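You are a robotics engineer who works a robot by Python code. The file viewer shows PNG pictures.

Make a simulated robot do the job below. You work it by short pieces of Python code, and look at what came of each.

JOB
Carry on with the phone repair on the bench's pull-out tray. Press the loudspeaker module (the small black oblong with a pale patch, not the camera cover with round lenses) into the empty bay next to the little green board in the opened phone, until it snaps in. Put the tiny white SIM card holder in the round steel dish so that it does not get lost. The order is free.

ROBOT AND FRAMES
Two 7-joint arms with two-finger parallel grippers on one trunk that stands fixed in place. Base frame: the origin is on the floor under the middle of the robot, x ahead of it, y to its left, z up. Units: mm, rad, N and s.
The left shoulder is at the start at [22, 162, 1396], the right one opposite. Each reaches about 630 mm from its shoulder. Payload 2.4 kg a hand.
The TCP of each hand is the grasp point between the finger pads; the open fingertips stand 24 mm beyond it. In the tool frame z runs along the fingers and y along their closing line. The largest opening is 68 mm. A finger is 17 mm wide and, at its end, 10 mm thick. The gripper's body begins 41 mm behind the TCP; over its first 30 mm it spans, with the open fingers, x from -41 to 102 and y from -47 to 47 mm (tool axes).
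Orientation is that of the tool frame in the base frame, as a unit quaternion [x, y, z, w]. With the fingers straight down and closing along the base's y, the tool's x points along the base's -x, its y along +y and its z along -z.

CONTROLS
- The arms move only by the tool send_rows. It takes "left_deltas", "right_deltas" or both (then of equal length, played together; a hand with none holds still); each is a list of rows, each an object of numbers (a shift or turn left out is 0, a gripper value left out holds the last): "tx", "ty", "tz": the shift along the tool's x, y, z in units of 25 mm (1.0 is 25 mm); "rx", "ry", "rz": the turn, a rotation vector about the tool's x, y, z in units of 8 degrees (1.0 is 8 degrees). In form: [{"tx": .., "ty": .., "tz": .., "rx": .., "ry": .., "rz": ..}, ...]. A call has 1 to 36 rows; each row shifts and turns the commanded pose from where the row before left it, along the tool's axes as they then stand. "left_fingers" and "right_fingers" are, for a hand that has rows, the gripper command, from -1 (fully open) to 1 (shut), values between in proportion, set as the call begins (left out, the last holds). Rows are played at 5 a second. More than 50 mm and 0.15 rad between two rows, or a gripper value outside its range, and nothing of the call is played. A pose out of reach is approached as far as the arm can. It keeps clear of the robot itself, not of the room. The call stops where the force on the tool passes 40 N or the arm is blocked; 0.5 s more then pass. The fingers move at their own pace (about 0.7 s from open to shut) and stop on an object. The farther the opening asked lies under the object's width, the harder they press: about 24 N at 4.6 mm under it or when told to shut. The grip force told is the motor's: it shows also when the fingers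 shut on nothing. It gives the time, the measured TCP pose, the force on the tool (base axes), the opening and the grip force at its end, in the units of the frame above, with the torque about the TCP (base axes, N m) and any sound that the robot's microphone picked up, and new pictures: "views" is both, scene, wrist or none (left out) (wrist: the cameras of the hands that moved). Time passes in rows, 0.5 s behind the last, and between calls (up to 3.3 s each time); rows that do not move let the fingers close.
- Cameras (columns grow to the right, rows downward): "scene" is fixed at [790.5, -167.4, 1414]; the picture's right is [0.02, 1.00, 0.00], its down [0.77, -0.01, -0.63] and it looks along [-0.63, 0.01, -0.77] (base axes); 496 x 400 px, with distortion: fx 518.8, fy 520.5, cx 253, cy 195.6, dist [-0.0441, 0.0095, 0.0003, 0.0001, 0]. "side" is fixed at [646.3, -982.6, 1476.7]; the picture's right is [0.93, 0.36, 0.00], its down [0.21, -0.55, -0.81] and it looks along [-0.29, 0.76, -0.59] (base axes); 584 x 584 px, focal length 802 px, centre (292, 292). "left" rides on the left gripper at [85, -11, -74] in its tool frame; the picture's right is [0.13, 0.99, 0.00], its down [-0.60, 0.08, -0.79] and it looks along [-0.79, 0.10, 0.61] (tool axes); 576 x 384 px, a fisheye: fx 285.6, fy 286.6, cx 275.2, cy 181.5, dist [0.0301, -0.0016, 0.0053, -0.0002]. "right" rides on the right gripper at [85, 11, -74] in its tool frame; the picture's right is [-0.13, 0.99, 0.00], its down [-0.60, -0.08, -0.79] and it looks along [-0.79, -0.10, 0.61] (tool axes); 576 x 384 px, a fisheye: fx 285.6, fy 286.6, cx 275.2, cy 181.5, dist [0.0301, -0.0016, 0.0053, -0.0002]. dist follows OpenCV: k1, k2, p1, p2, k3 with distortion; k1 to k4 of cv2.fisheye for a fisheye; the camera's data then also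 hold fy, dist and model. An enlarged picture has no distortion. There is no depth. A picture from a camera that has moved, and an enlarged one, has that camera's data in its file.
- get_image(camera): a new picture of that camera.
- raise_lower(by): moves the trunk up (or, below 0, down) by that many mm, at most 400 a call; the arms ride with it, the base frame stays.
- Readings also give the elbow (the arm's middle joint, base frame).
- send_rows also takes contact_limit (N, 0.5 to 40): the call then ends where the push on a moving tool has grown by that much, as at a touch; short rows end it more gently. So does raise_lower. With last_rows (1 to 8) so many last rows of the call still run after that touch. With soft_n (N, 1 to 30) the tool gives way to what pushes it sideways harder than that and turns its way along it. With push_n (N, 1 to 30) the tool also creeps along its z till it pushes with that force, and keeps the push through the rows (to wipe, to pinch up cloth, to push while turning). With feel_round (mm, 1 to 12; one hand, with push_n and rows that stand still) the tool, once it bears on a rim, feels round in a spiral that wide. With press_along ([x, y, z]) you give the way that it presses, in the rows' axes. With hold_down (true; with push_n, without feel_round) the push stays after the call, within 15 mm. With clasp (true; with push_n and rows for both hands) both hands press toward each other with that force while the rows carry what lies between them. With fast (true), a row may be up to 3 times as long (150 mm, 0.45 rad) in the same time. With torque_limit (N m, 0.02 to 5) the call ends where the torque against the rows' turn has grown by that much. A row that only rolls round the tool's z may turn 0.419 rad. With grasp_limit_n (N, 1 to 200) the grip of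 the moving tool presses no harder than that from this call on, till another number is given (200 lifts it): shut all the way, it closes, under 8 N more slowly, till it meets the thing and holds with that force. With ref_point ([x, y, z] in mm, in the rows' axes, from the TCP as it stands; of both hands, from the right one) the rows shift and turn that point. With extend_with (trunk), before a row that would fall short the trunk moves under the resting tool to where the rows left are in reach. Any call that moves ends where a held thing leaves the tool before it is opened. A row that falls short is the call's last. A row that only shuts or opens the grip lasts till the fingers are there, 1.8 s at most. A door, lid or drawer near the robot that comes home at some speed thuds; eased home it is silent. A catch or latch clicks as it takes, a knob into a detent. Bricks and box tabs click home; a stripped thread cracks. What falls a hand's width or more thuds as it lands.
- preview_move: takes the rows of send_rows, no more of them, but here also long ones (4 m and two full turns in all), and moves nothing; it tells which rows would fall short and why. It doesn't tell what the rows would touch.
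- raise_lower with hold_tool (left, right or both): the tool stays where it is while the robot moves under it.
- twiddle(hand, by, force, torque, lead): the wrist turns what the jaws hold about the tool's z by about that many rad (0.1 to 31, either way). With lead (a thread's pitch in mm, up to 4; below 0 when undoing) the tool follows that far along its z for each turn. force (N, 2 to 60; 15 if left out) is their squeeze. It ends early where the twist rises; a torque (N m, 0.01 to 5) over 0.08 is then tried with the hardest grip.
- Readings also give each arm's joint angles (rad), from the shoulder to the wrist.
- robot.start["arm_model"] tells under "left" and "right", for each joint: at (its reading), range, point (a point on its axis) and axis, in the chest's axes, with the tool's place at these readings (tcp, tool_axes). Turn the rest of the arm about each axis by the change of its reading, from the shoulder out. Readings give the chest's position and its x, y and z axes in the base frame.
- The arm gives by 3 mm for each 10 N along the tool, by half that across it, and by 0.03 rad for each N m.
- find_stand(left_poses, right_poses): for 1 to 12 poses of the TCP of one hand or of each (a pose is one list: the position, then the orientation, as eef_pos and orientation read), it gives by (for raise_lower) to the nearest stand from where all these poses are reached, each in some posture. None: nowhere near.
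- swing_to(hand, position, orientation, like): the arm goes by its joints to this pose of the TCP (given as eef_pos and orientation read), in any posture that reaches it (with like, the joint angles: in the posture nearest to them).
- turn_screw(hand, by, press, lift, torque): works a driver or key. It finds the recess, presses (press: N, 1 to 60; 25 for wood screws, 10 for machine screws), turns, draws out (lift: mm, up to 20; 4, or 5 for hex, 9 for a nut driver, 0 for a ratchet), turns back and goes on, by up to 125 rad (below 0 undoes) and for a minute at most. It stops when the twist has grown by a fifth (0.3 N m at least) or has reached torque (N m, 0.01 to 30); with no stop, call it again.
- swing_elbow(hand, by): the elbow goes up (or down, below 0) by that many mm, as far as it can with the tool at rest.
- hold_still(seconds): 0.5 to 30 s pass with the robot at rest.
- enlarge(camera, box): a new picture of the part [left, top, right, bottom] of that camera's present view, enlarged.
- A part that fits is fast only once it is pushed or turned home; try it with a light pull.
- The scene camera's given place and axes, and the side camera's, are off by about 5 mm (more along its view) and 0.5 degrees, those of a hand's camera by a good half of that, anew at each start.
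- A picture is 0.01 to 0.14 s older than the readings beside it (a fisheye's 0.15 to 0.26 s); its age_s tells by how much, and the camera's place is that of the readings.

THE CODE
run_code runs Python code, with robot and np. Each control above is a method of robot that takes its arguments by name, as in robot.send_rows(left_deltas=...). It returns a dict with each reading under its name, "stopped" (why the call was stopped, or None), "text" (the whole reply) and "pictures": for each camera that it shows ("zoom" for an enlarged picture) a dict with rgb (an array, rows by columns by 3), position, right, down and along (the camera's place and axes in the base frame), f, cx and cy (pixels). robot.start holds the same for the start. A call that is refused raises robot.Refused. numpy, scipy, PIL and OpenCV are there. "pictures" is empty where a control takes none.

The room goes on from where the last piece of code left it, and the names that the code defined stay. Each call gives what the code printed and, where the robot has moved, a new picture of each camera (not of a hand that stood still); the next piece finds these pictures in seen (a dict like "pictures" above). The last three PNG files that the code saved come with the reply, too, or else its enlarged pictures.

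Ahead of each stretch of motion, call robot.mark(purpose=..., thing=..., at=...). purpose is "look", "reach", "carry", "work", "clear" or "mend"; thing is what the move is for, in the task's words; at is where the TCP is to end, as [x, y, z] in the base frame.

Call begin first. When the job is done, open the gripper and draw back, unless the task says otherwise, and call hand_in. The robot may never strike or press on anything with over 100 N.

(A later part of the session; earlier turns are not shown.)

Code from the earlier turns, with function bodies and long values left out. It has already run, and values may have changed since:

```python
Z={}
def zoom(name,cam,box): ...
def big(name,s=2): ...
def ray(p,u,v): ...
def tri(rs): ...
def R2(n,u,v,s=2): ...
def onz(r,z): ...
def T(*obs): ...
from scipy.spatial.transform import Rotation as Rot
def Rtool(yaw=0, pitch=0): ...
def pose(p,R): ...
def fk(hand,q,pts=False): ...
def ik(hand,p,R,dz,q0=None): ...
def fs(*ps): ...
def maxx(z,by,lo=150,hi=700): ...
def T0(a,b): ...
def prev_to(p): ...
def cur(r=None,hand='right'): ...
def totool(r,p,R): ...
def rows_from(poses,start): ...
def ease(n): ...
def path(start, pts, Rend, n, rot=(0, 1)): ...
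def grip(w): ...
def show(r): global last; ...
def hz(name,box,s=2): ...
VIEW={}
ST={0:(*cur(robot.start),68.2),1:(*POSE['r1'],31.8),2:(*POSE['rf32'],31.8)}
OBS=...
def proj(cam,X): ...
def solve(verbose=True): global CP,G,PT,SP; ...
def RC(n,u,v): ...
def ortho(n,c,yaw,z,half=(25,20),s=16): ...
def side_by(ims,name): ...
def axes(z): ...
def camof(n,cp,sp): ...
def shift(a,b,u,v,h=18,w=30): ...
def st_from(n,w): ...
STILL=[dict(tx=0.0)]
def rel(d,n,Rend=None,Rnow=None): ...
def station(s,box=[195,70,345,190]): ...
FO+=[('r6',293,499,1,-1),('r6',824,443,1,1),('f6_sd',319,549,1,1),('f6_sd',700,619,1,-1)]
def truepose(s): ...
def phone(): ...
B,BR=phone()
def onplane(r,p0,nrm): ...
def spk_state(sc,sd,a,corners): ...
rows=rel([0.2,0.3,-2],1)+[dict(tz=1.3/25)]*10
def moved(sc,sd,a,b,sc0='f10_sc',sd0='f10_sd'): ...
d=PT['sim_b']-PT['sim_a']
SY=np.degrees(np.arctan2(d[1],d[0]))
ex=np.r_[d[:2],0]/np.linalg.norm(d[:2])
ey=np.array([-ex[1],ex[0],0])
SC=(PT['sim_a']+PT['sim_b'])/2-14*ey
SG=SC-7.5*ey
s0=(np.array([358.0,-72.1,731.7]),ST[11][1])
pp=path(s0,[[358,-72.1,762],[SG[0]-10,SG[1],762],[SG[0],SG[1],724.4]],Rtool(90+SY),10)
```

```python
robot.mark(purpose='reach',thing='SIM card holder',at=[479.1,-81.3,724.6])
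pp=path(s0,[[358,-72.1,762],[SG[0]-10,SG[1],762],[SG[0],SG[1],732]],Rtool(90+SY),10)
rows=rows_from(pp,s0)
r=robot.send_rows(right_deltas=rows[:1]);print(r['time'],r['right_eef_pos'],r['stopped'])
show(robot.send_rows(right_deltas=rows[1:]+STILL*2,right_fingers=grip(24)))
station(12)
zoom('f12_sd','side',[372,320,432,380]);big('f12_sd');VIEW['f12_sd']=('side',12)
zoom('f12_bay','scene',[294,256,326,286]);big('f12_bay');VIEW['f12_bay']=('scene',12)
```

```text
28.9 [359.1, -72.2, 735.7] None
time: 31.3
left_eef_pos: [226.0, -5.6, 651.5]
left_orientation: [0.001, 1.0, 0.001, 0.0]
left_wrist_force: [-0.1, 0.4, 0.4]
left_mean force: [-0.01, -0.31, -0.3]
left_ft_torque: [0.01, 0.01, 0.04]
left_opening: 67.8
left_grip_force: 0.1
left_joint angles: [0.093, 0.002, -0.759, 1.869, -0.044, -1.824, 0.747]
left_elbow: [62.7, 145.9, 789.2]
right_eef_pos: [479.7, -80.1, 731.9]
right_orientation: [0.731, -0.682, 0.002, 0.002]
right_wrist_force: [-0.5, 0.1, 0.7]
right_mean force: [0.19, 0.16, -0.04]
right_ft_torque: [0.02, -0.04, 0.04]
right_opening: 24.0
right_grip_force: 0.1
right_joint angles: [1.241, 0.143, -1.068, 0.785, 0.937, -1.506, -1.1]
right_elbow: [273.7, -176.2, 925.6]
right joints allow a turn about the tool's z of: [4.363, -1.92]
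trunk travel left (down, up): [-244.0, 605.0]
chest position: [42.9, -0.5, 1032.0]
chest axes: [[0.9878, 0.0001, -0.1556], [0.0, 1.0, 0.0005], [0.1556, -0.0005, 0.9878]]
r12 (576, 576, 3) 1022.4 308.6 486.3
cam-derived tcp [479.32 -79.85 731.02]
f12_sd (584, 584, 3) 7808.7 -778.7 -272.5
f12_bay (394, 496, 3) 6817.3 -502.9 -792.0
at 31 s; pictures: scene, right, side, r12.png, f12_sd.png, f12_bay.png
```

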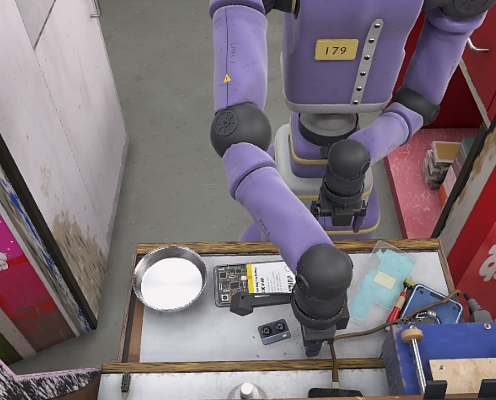

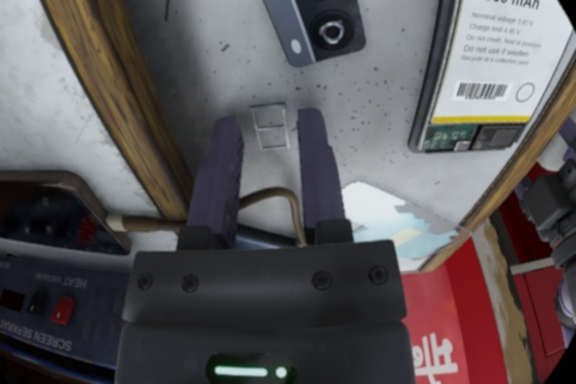

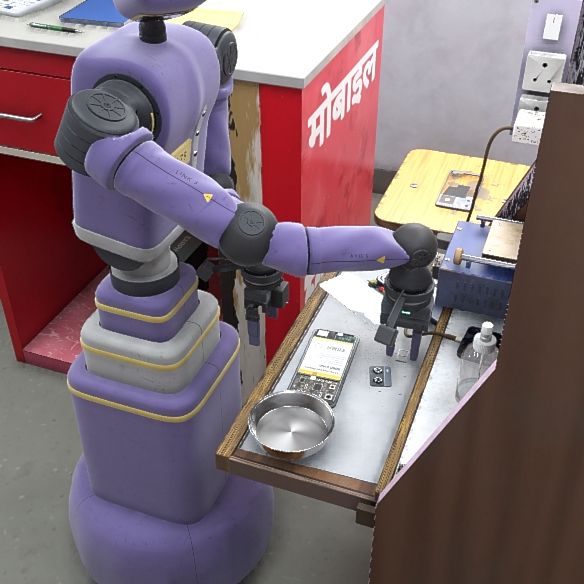

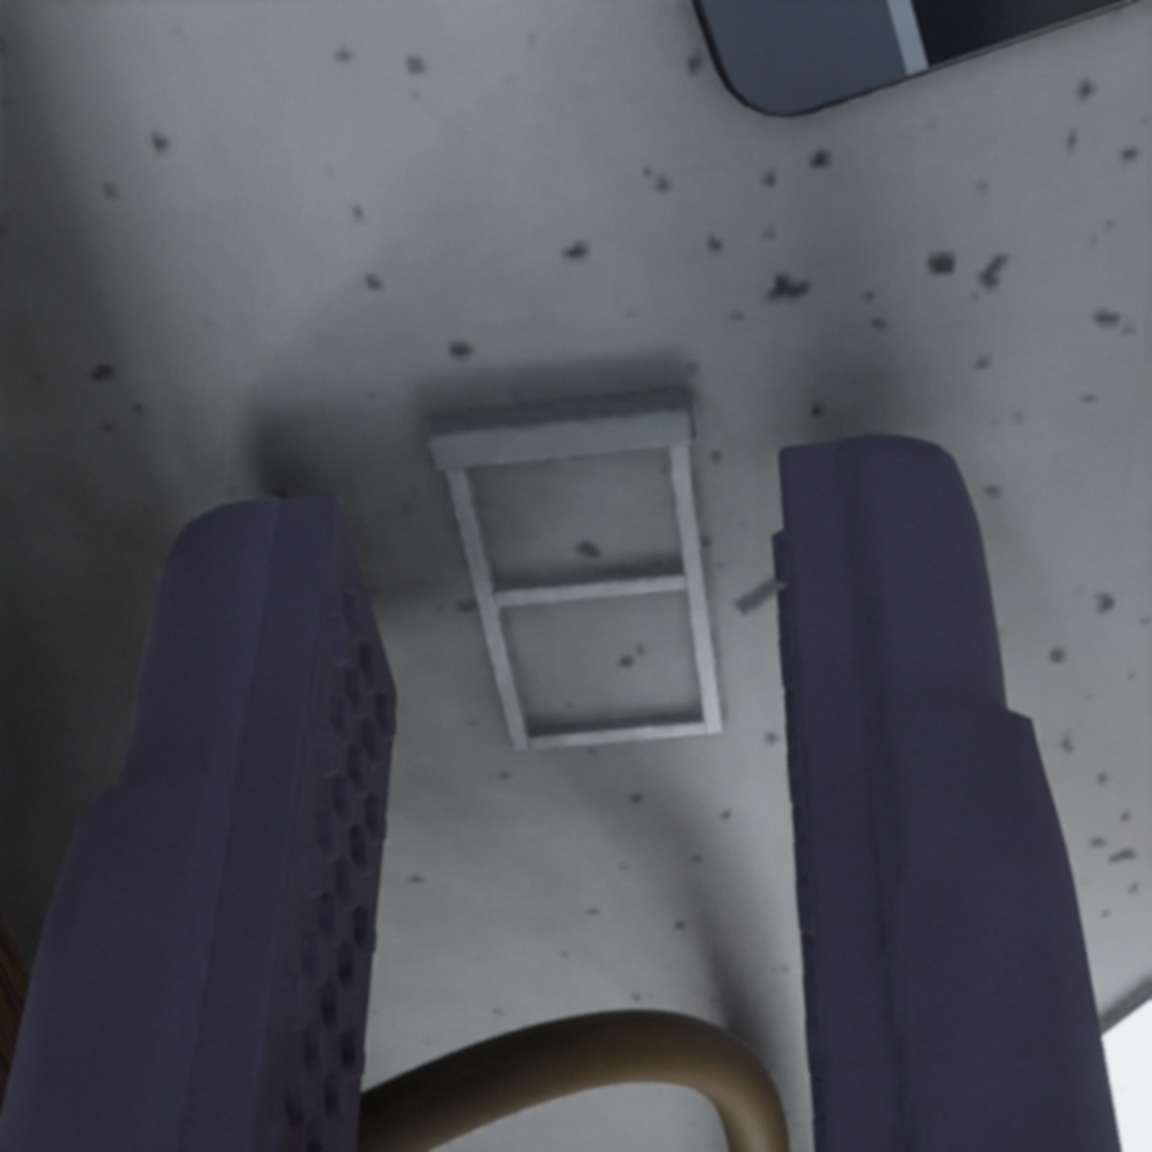

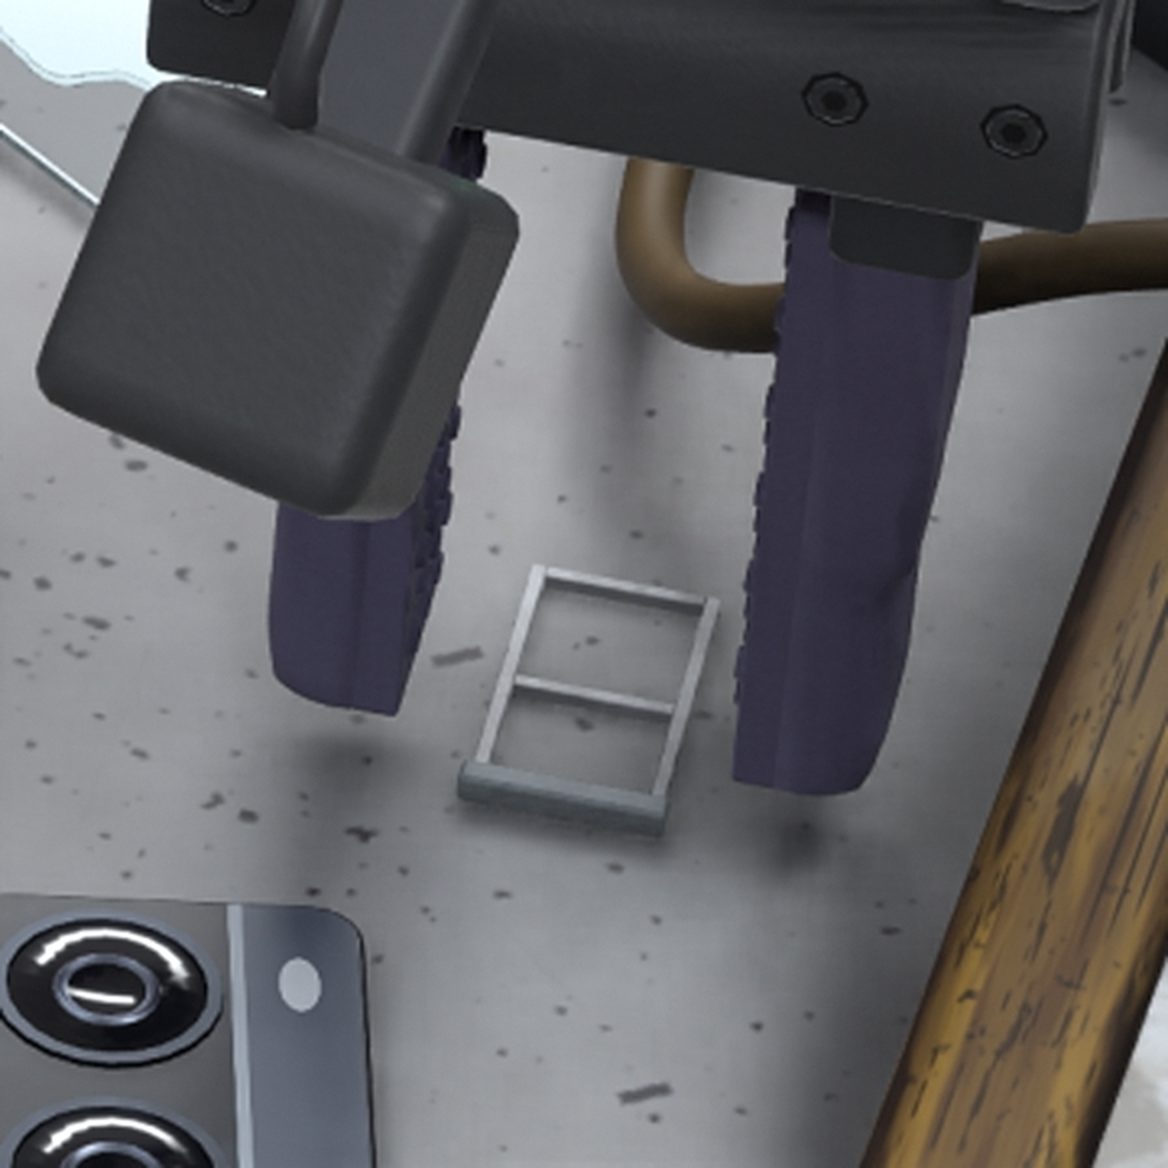

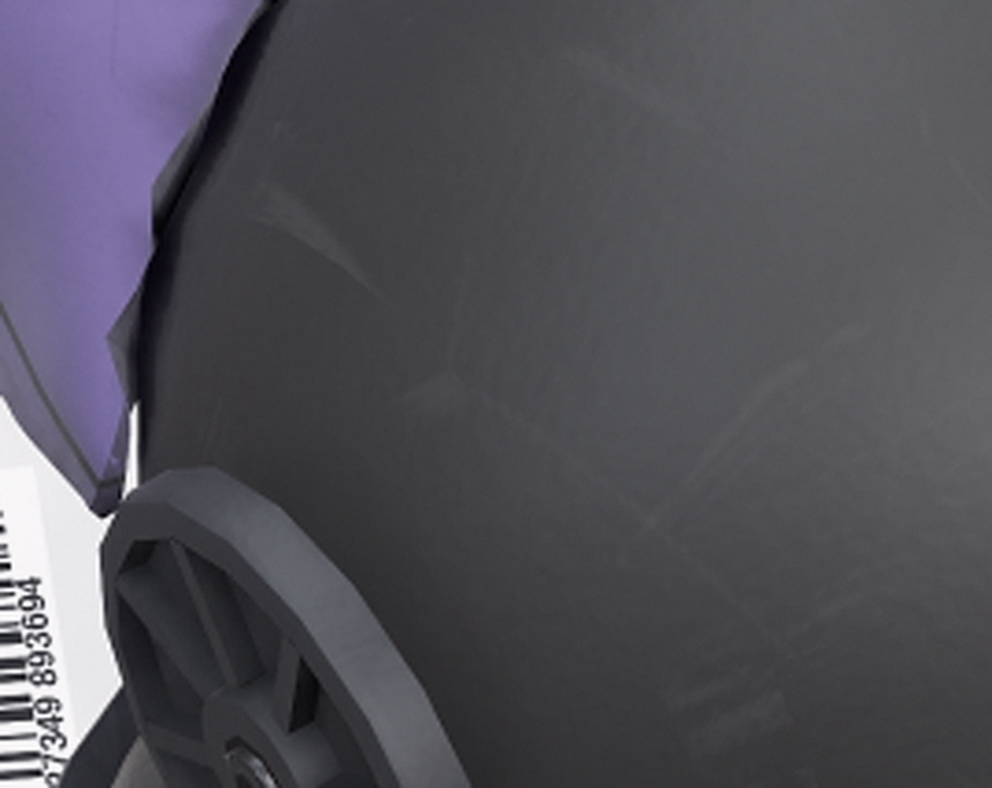

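```python
for k,o in {'sim_a':[('r12',722,733)],'sim_b':[('r12',514,750)],'t1':[('r12',588,549)],'t8':[('r12',941,263)],'t10':[('r12',460,349)]}.items(): OBS[k]+=o
FO+=[('f12_sd',397,717,1,1),('f12_sd',731,778,1,-1)]
solve(False)
p,R=truepose(12)
d=PT['sim_b']-PT['sim_a'];SY=np.degrees(np.arctan2(d[1],d[0]));SC=(PT['sim_a']+PT['sim_b'])/2-14*ey;SG=SC-8*ey
print('tcp',p,'rot err',np.degrees(Rot.from_matrix(R@Rtool(90+SY).T).as_rotvec()),'goal',SG,'tip over tray',p[2]-24-G[2])
dxy=np.clip(SG[:2]-p[:2],-3,3);h=p[2]-24-G[2]
rows=rel([dxy[0],dxy[1],-(h-2.2)],2,Rtool(90+SY),R)+[dict(tz=0.7/25)]*5+STILL
show(robot.send_rows(right_deltas=rows,contact_limit=2))
station(13)
zoom('f13_sd','side',[372,320,432,380]);big('f13_sd');VIEW['f13_sd']=('side',13)
```

```text
tcp [479.03 -79.91 731.21] rot err [-0.2   0.12  0.12] goal [479.28 -81.64 701.19] tip over tray 7.051068450033313
time: 33.1
left_eef_pos: [226.1, -5.6, 651.5]
left_orientation: [0.001, 1.0, 0.001, 0.0]
left_wrist_force: [0.9, -0.5, -0.2]
left_ft_torque: [-0.01, -0.03, -0.05]
left_opening: 67.8
left_grip_force: 0.1
left_joint angles: [0.093, 0.002, -0.757, 1.869, -0.042, -1.824, 0.747]
left_elbow: [62.7, 145.9, 789.2]
right_eef_pos: [481.0, -82.7, 723.4]
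right_orientation: [0.731, -0.682, 0.001, 0.001]
right_wrist_force: [-1.1, 0.3, 0.7]
right_ft_torque: [0.02, 0.01, -0.02]
right_opening: 24.0
right_grip_force: 0.3
right_joint angles: [1.237, 0.129, -1.068, 0.738, 0.934, -1.478, -1.124]
right_elbow: [273.7, -166.6, 925.5]
right joints allow a turn about the tool's z of: [4.363, -1.92]
trunk travel left (down, up): [-244.0, 605.0]
chest position: [42.7, -0.5, 1032.0]
chest axes: [[0.9878, 0.0001, -0.1554], [0.0, 1.0, 0.0005], [0.1554, -0.0005, 0.9878]]
stopped in row 6 (right hand): the force on the tool changed by as much as was asked; the commanded pose now lies on the row's line, as far along as the tool got
r13 (576, 576, 3) 1022.4 308.6 486.3
cam-derived tcp [480.16 -81.39 724.9 ]
f13_sd (584, 584, 3) 7808.7 -778.7 -272.5
at 33 s; pictures: scene, right, side, r13.png, f13_sd.png
```

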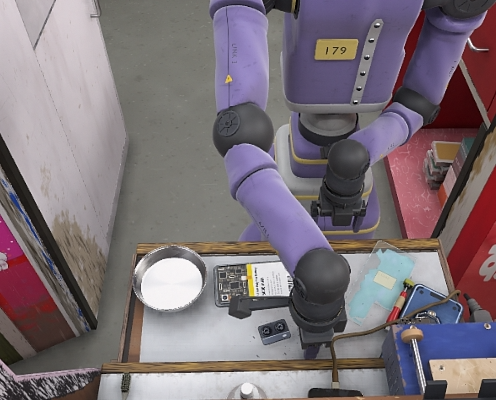

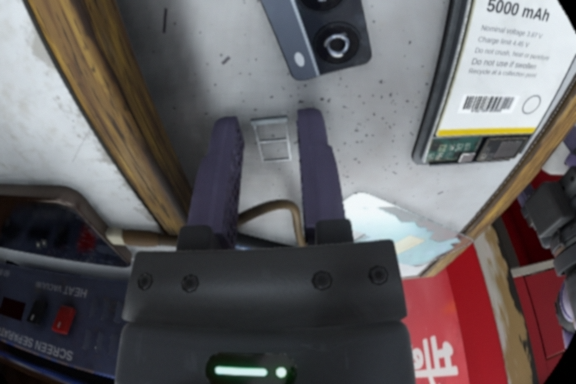

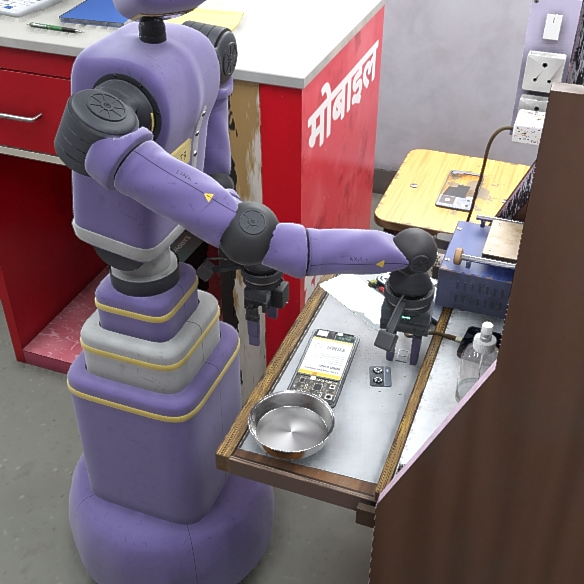

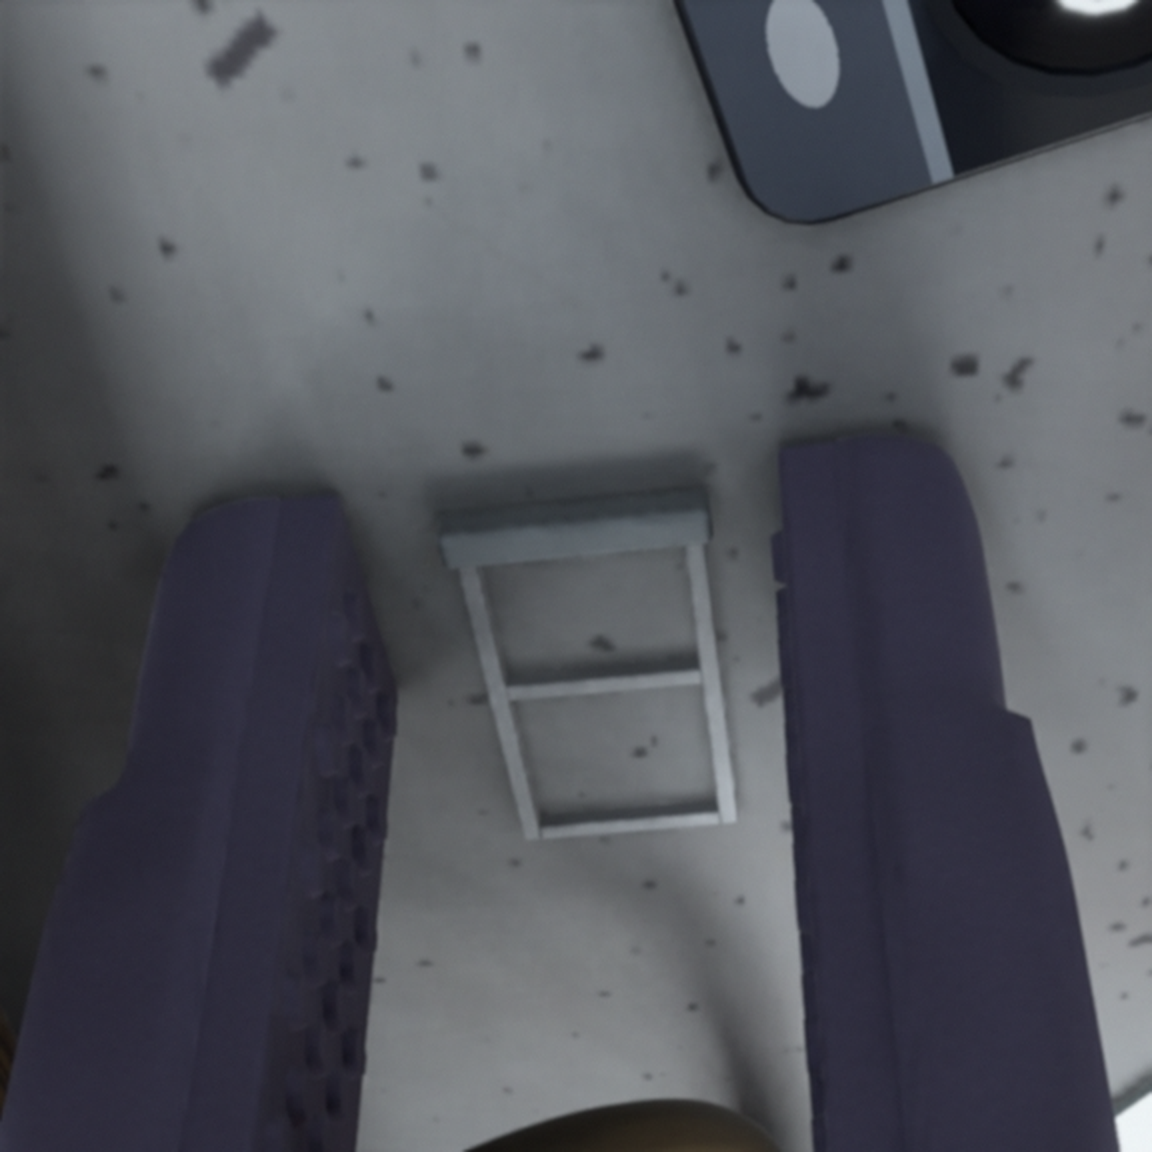

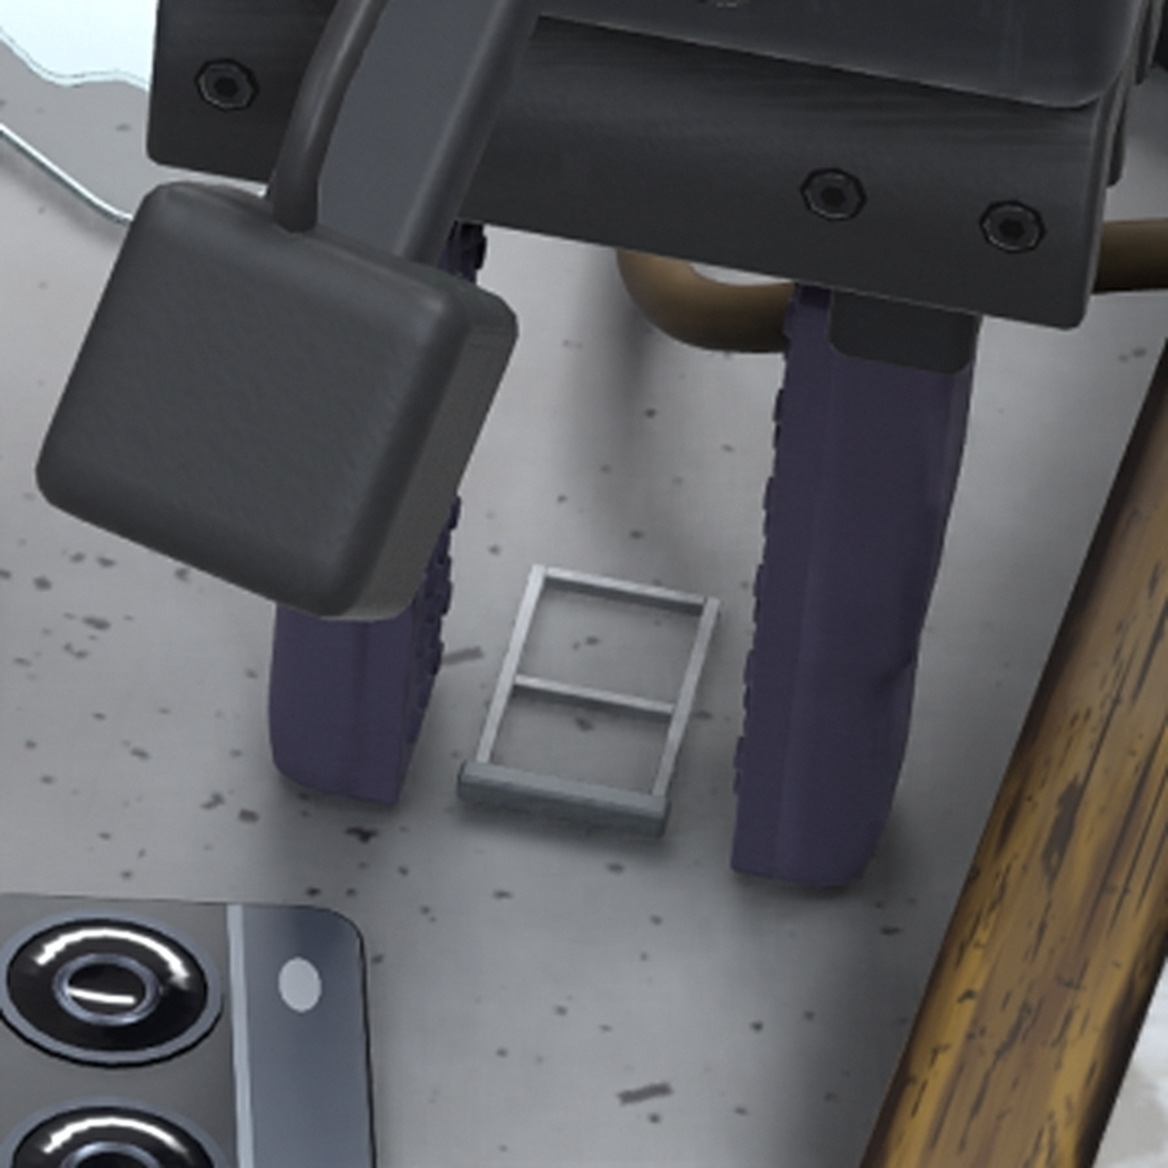

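```python
show(robot.send_rows(right_deltas=rel([-0.4,0,0],1)+STILL*5,right_fingers=1,grasp_limit_n=8))
station(14)
zoom('f14_sd','side',[372,320,432,380]);big('f14_sd');VIEW['f14_sd']=('side',14)
zoom('sd_dish3','side',[235,370,350,470]);big('sd_dish3');VIEW['sd_dish3']=('side',14)
print('dish shift',shift(Z['sd_dish2'],Z['sd_dish3'],574,703,30,60),shift(Z['sd_dish2'],Z['sd_dish3'],300,850,30,60))
```

```text
time: 35.9
left_eef_pos: [226.1, -5.6, 651.4]
left_orientation: [0.001, 1.0, 0.001, 0.0]
left_wrist_force: [-0.1, 0.1, 0.5]
left_mean force: [-0.01, -0.18, -0.19]
left_ft_torque: [-0.01, -0.04, -0.02]
left_opening: 67.8
left_grip_force: 0.1
left_joint angles: [0.093, 0.002, -0.757, 1.869, -0.042, -1.824, 0.747]
left_elbow: [62.7, 145.9, 789.2]
right_eef_pos: [479.0, -82.8, 723.9]
right_orientation: [0.732, -0.682, 0.001, 0.0]
right_wrist_force: [0.2, 0.0, 1.1]
right_mean force: [-0.1, 0.08, 1.04]
right_ft_torque: [0.0, 0.0, 0.0]
right_opening: 15.7
right_grip_force: 6.9
right_joint angles: [1.23, 0.141, -1.068, 0.764, 0.934, -1.482, -1.117]
right_elbow: [272.9, -175.2, 924.3]
right joints allow a turn about the tool's z of: [4.363, -1.92]
trunk travel left (down, up): [-244.0, 605.0]
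chest position: [42.8, -0.5, 1032.0]
chest axes: [[0.9878, 0.0001, -0.1556], [0.0, 1.0, 0.0005], [0.1556, -0.0005, 0.9878]]
r14 (576, 576, 3) 1022.4 308.6 486.3
cam-derived tcp [479.99 -82.78 723.24]
f14_sd (584, 584, 3) 7808.7 -778.7 -272.5
sd_dish3 (584, 584, 3) 4074.1 289.5 -358.0
dish shift (array([0., 0.]), 0.9964534044265747) (array([0., 0.]), 0.9966011047363281)
at 36 s; pictures: scene, right, side, r14.png, f14_sd.png, sd_dish3.png
```

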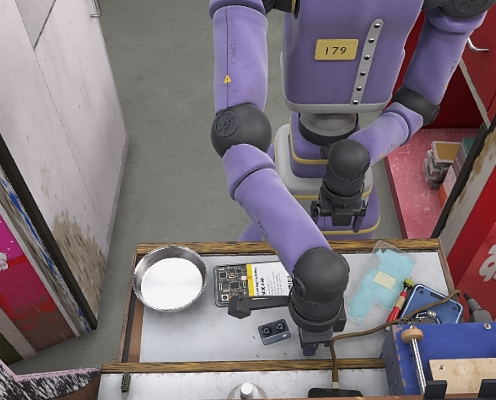

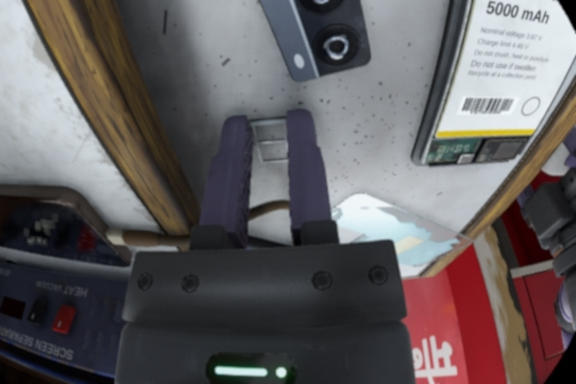

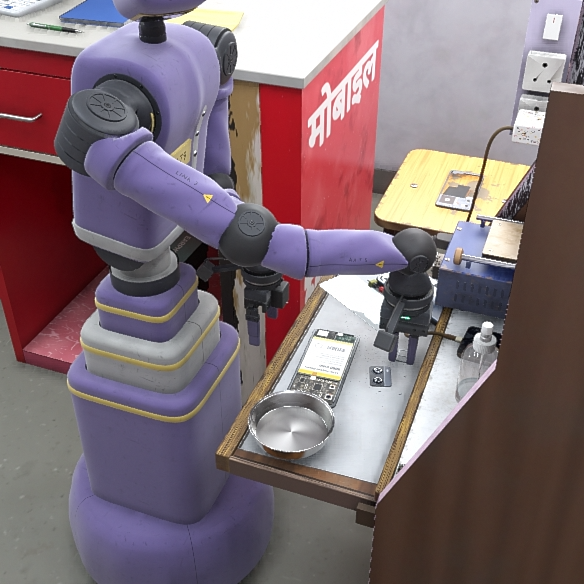

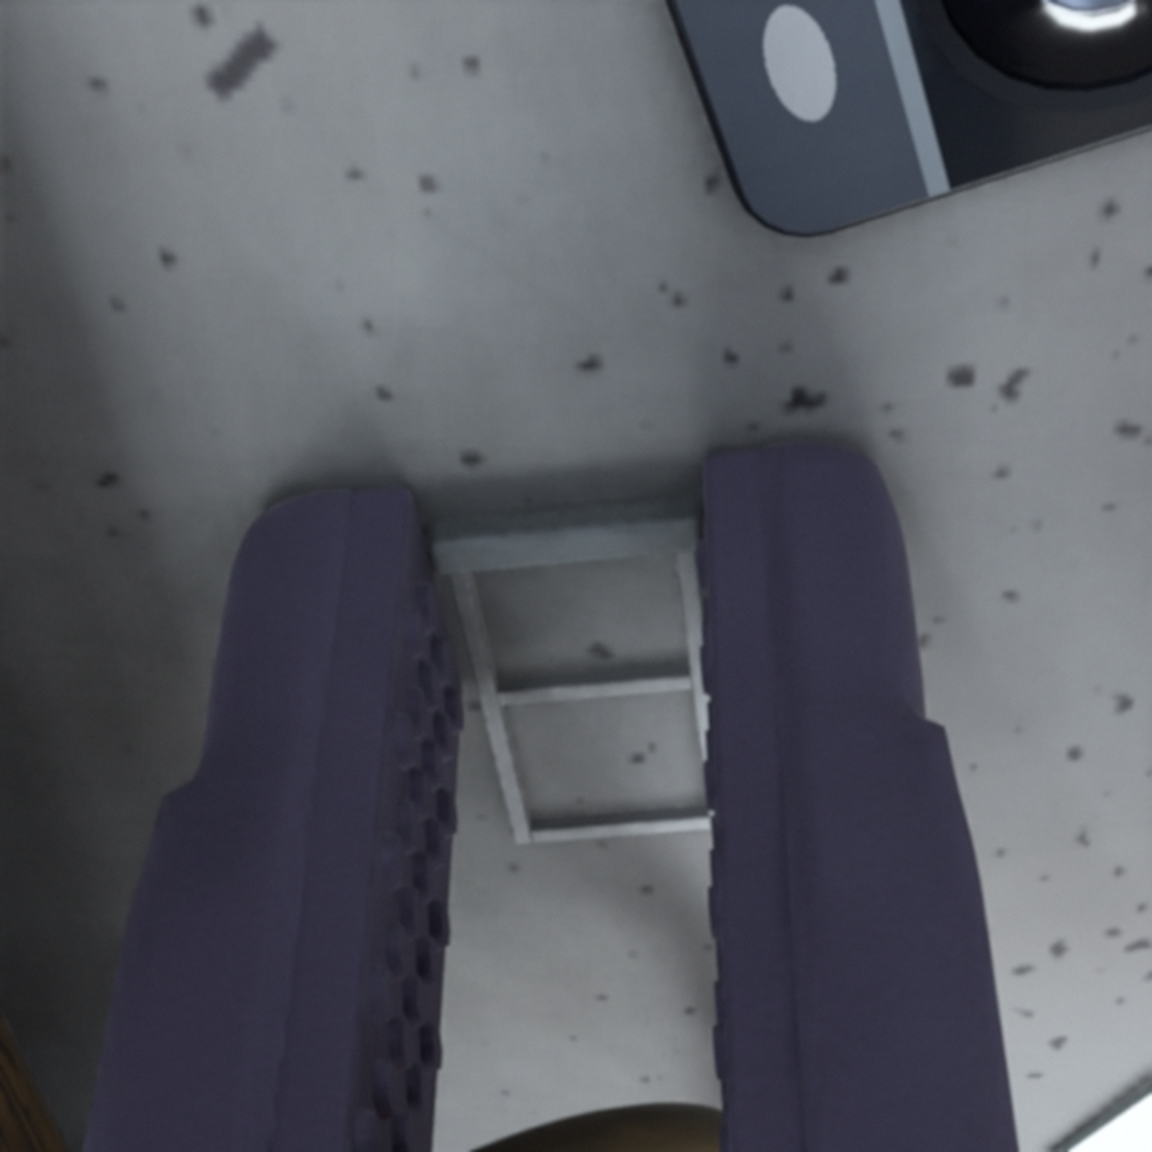

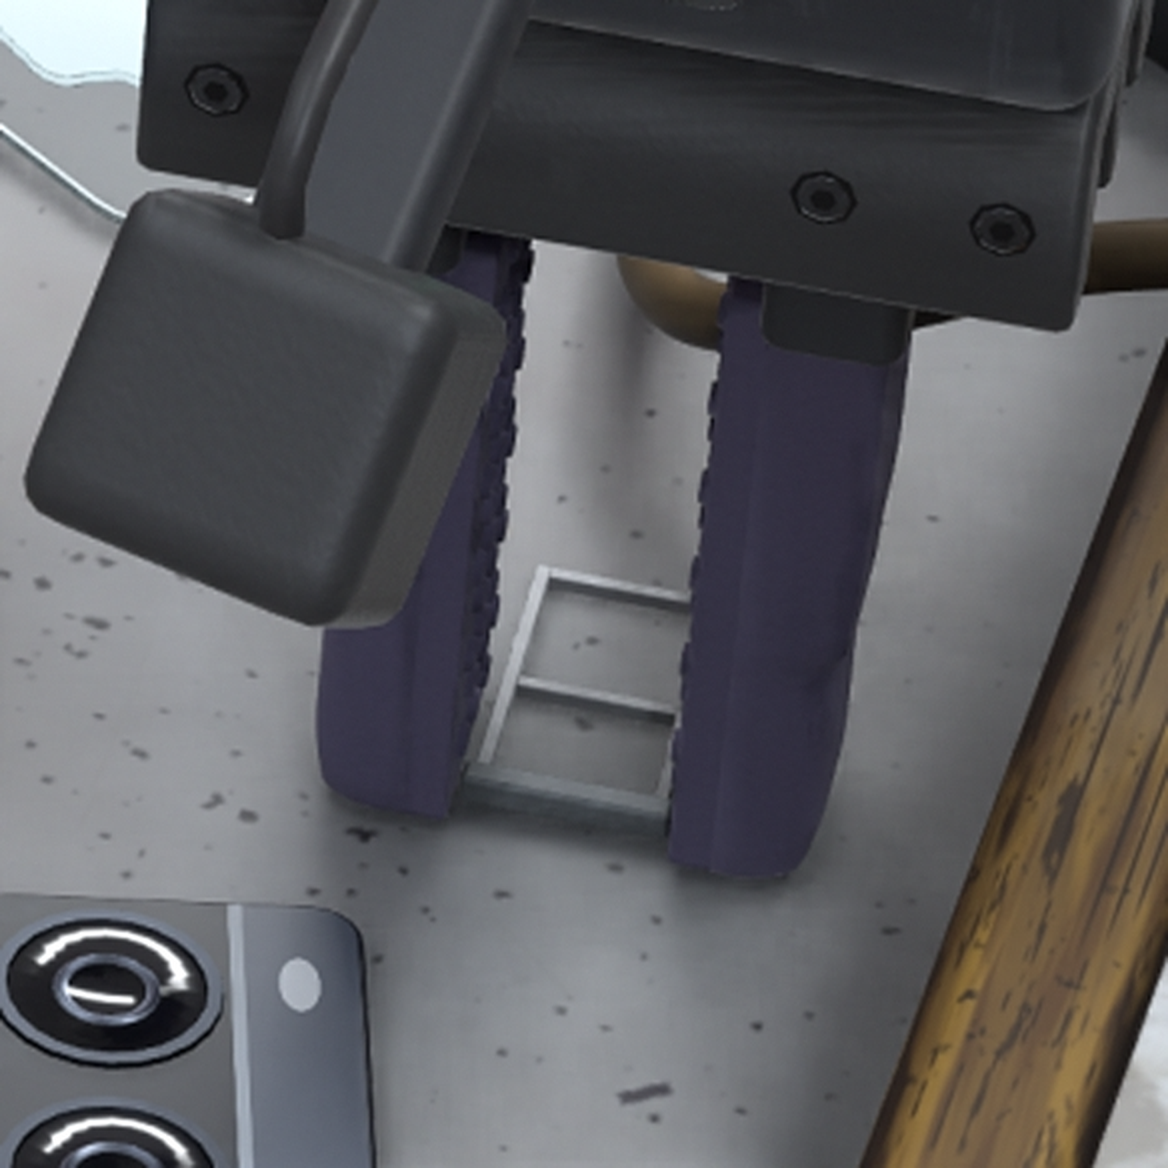

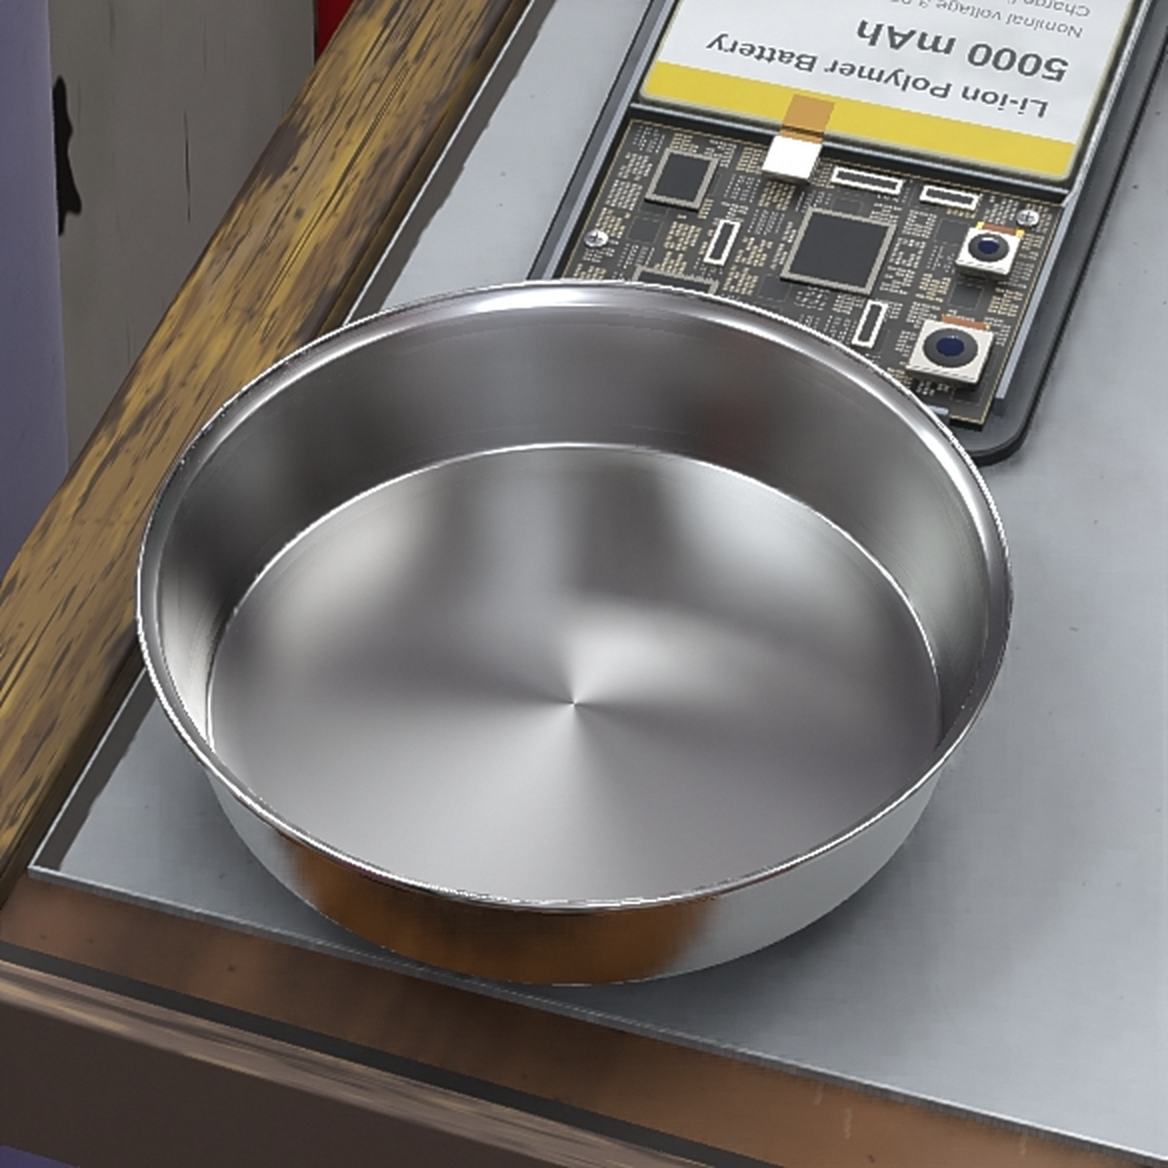

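```python
DISH=onz(RC('sd_dish3',574,703),PT['dish'][2]);print(DISH,PT['dish'])
PLC=DISH+10*ex-3*ey
s0=(np.array([479.5,-82.5,724.2]),ST[14][1])
pp=path(s0,[[479.5,-82.5,775],[440,-170,800],[PLC[0],PLC[1],815],[PLC[0],PLC[1],760]],Rtool(95),16)
print(np.array([np.r_[p,np.hypot(*(p-DISH)[:2])] for p,_ in pp]))
rows=rows_from(pp,s0)
pv=robot.preview_move(right_deltas=rows)['text'];print(pv)
if 'every row' in pv:
    robot.mark(purpose='carry',thing='SIM card holder',at=[float(PLC[0]),float(PLC[1]),733.5])
    show(robot.send_rows(right_deltas=rows))
    station(15)
    zoom('sd_dish4','side',[235,370,350,470]);big('sd_dish4');VIEW['sd_dish4']=('side',15)
    zoom('f15_bay','scene',[294,256,326,286]);big('f15_bay');VIEW['f15_bay']=('scene',15)
```

```text
[ 381.76 -284.74  708.99] [ 434.67 -279.47  708.99]
[[ 479.17  -83.24  731.65  223.82]
 [ 477.58  -86.78  741.67  219.94]
 [ 474.13  -94.55  752.55  211.43]
 [ 468.85 -106.5   762.81  198.38]
 [ 462.15 -121.79  771.83  181.7 ]
 [ 454.41 -139.57  779.46  162.34]
 [ 445.99 -159.06  785.65  141.14]
 [ 437.2  -179.54  790.32  118.92]
 [ 428.34 -200.29  793.38   96.45]
 [ 419.72 -220.61  794.67   74.52]
 [ 411.63 -239.8   793.99   53.96]
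 [ 404.39 -257.09  791.01   35.73]
 [ 398.39 -271.48  785.34   21.26]
 [ 394.22 -281.53  776.88   12.87]
 [ 392.32 -286.14  767.42   10.65]
 [ 391.95 -287.04  760.     10.44]]
every row is in reach
time: 40.1
left_eef_pos: [226.0, -5.9, 651.5]
left_orientation: [0.001, 1.0, 0.001, 0.0]
left_wrist_force: [0.6, 0.1, -0.3]
left_ft_torque: [0.0, 0.03, 0.03]
left_opening: 67.8
left_grip_force: 0.0
left_joint angles: [0.093, 0.003, -0.756, 1.869, -0.04, -1.822, 0.745]
left_elbow: [62.7, 145.9, 789.2]
right_eef_pos: [390.9, -286.7, 759.5]
right_orientation: [0.737, -0.675, 0.001, -0.002]
right_wrist_force: [-0.2, -0.1, -0.7]
right_ft_torque: [-0.03, -0.01, 0.01]
right_opening: 15.7
right_grip_force: 7.2
right_joint angles: [0.929, 0.981, -0.84, 1.548, 1.161, -1.581, -1.253]
right_elbow: [174.2, -350.2, 933.6]
right joints allow a turn about the tool's z of: [4.538, -1.745]
trunk travel left (down, up): [-244.0, 605.0]
chest position: [42.2, -1.1, 1031.5]
chest axes: [[0.9879, 0.0003, -0.1549], [0.0, 1.0, 0.0019], [0.1549, -0.0019, 0.9879]]
r15 (576, 576, 3) 1022.4 308.6 486.3
cam-derived tcp [ 390.72 -286.18  760.92]
sd_dish4 (584, 584, 3) 4074.1 289.5 -358.0
f15_bay (394, 496, 3) 6817.3 -502.9 -792.0
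at 40 s; pictures: scene, right, side, r15.png, sd_dish4.png, f15_bay.png
```

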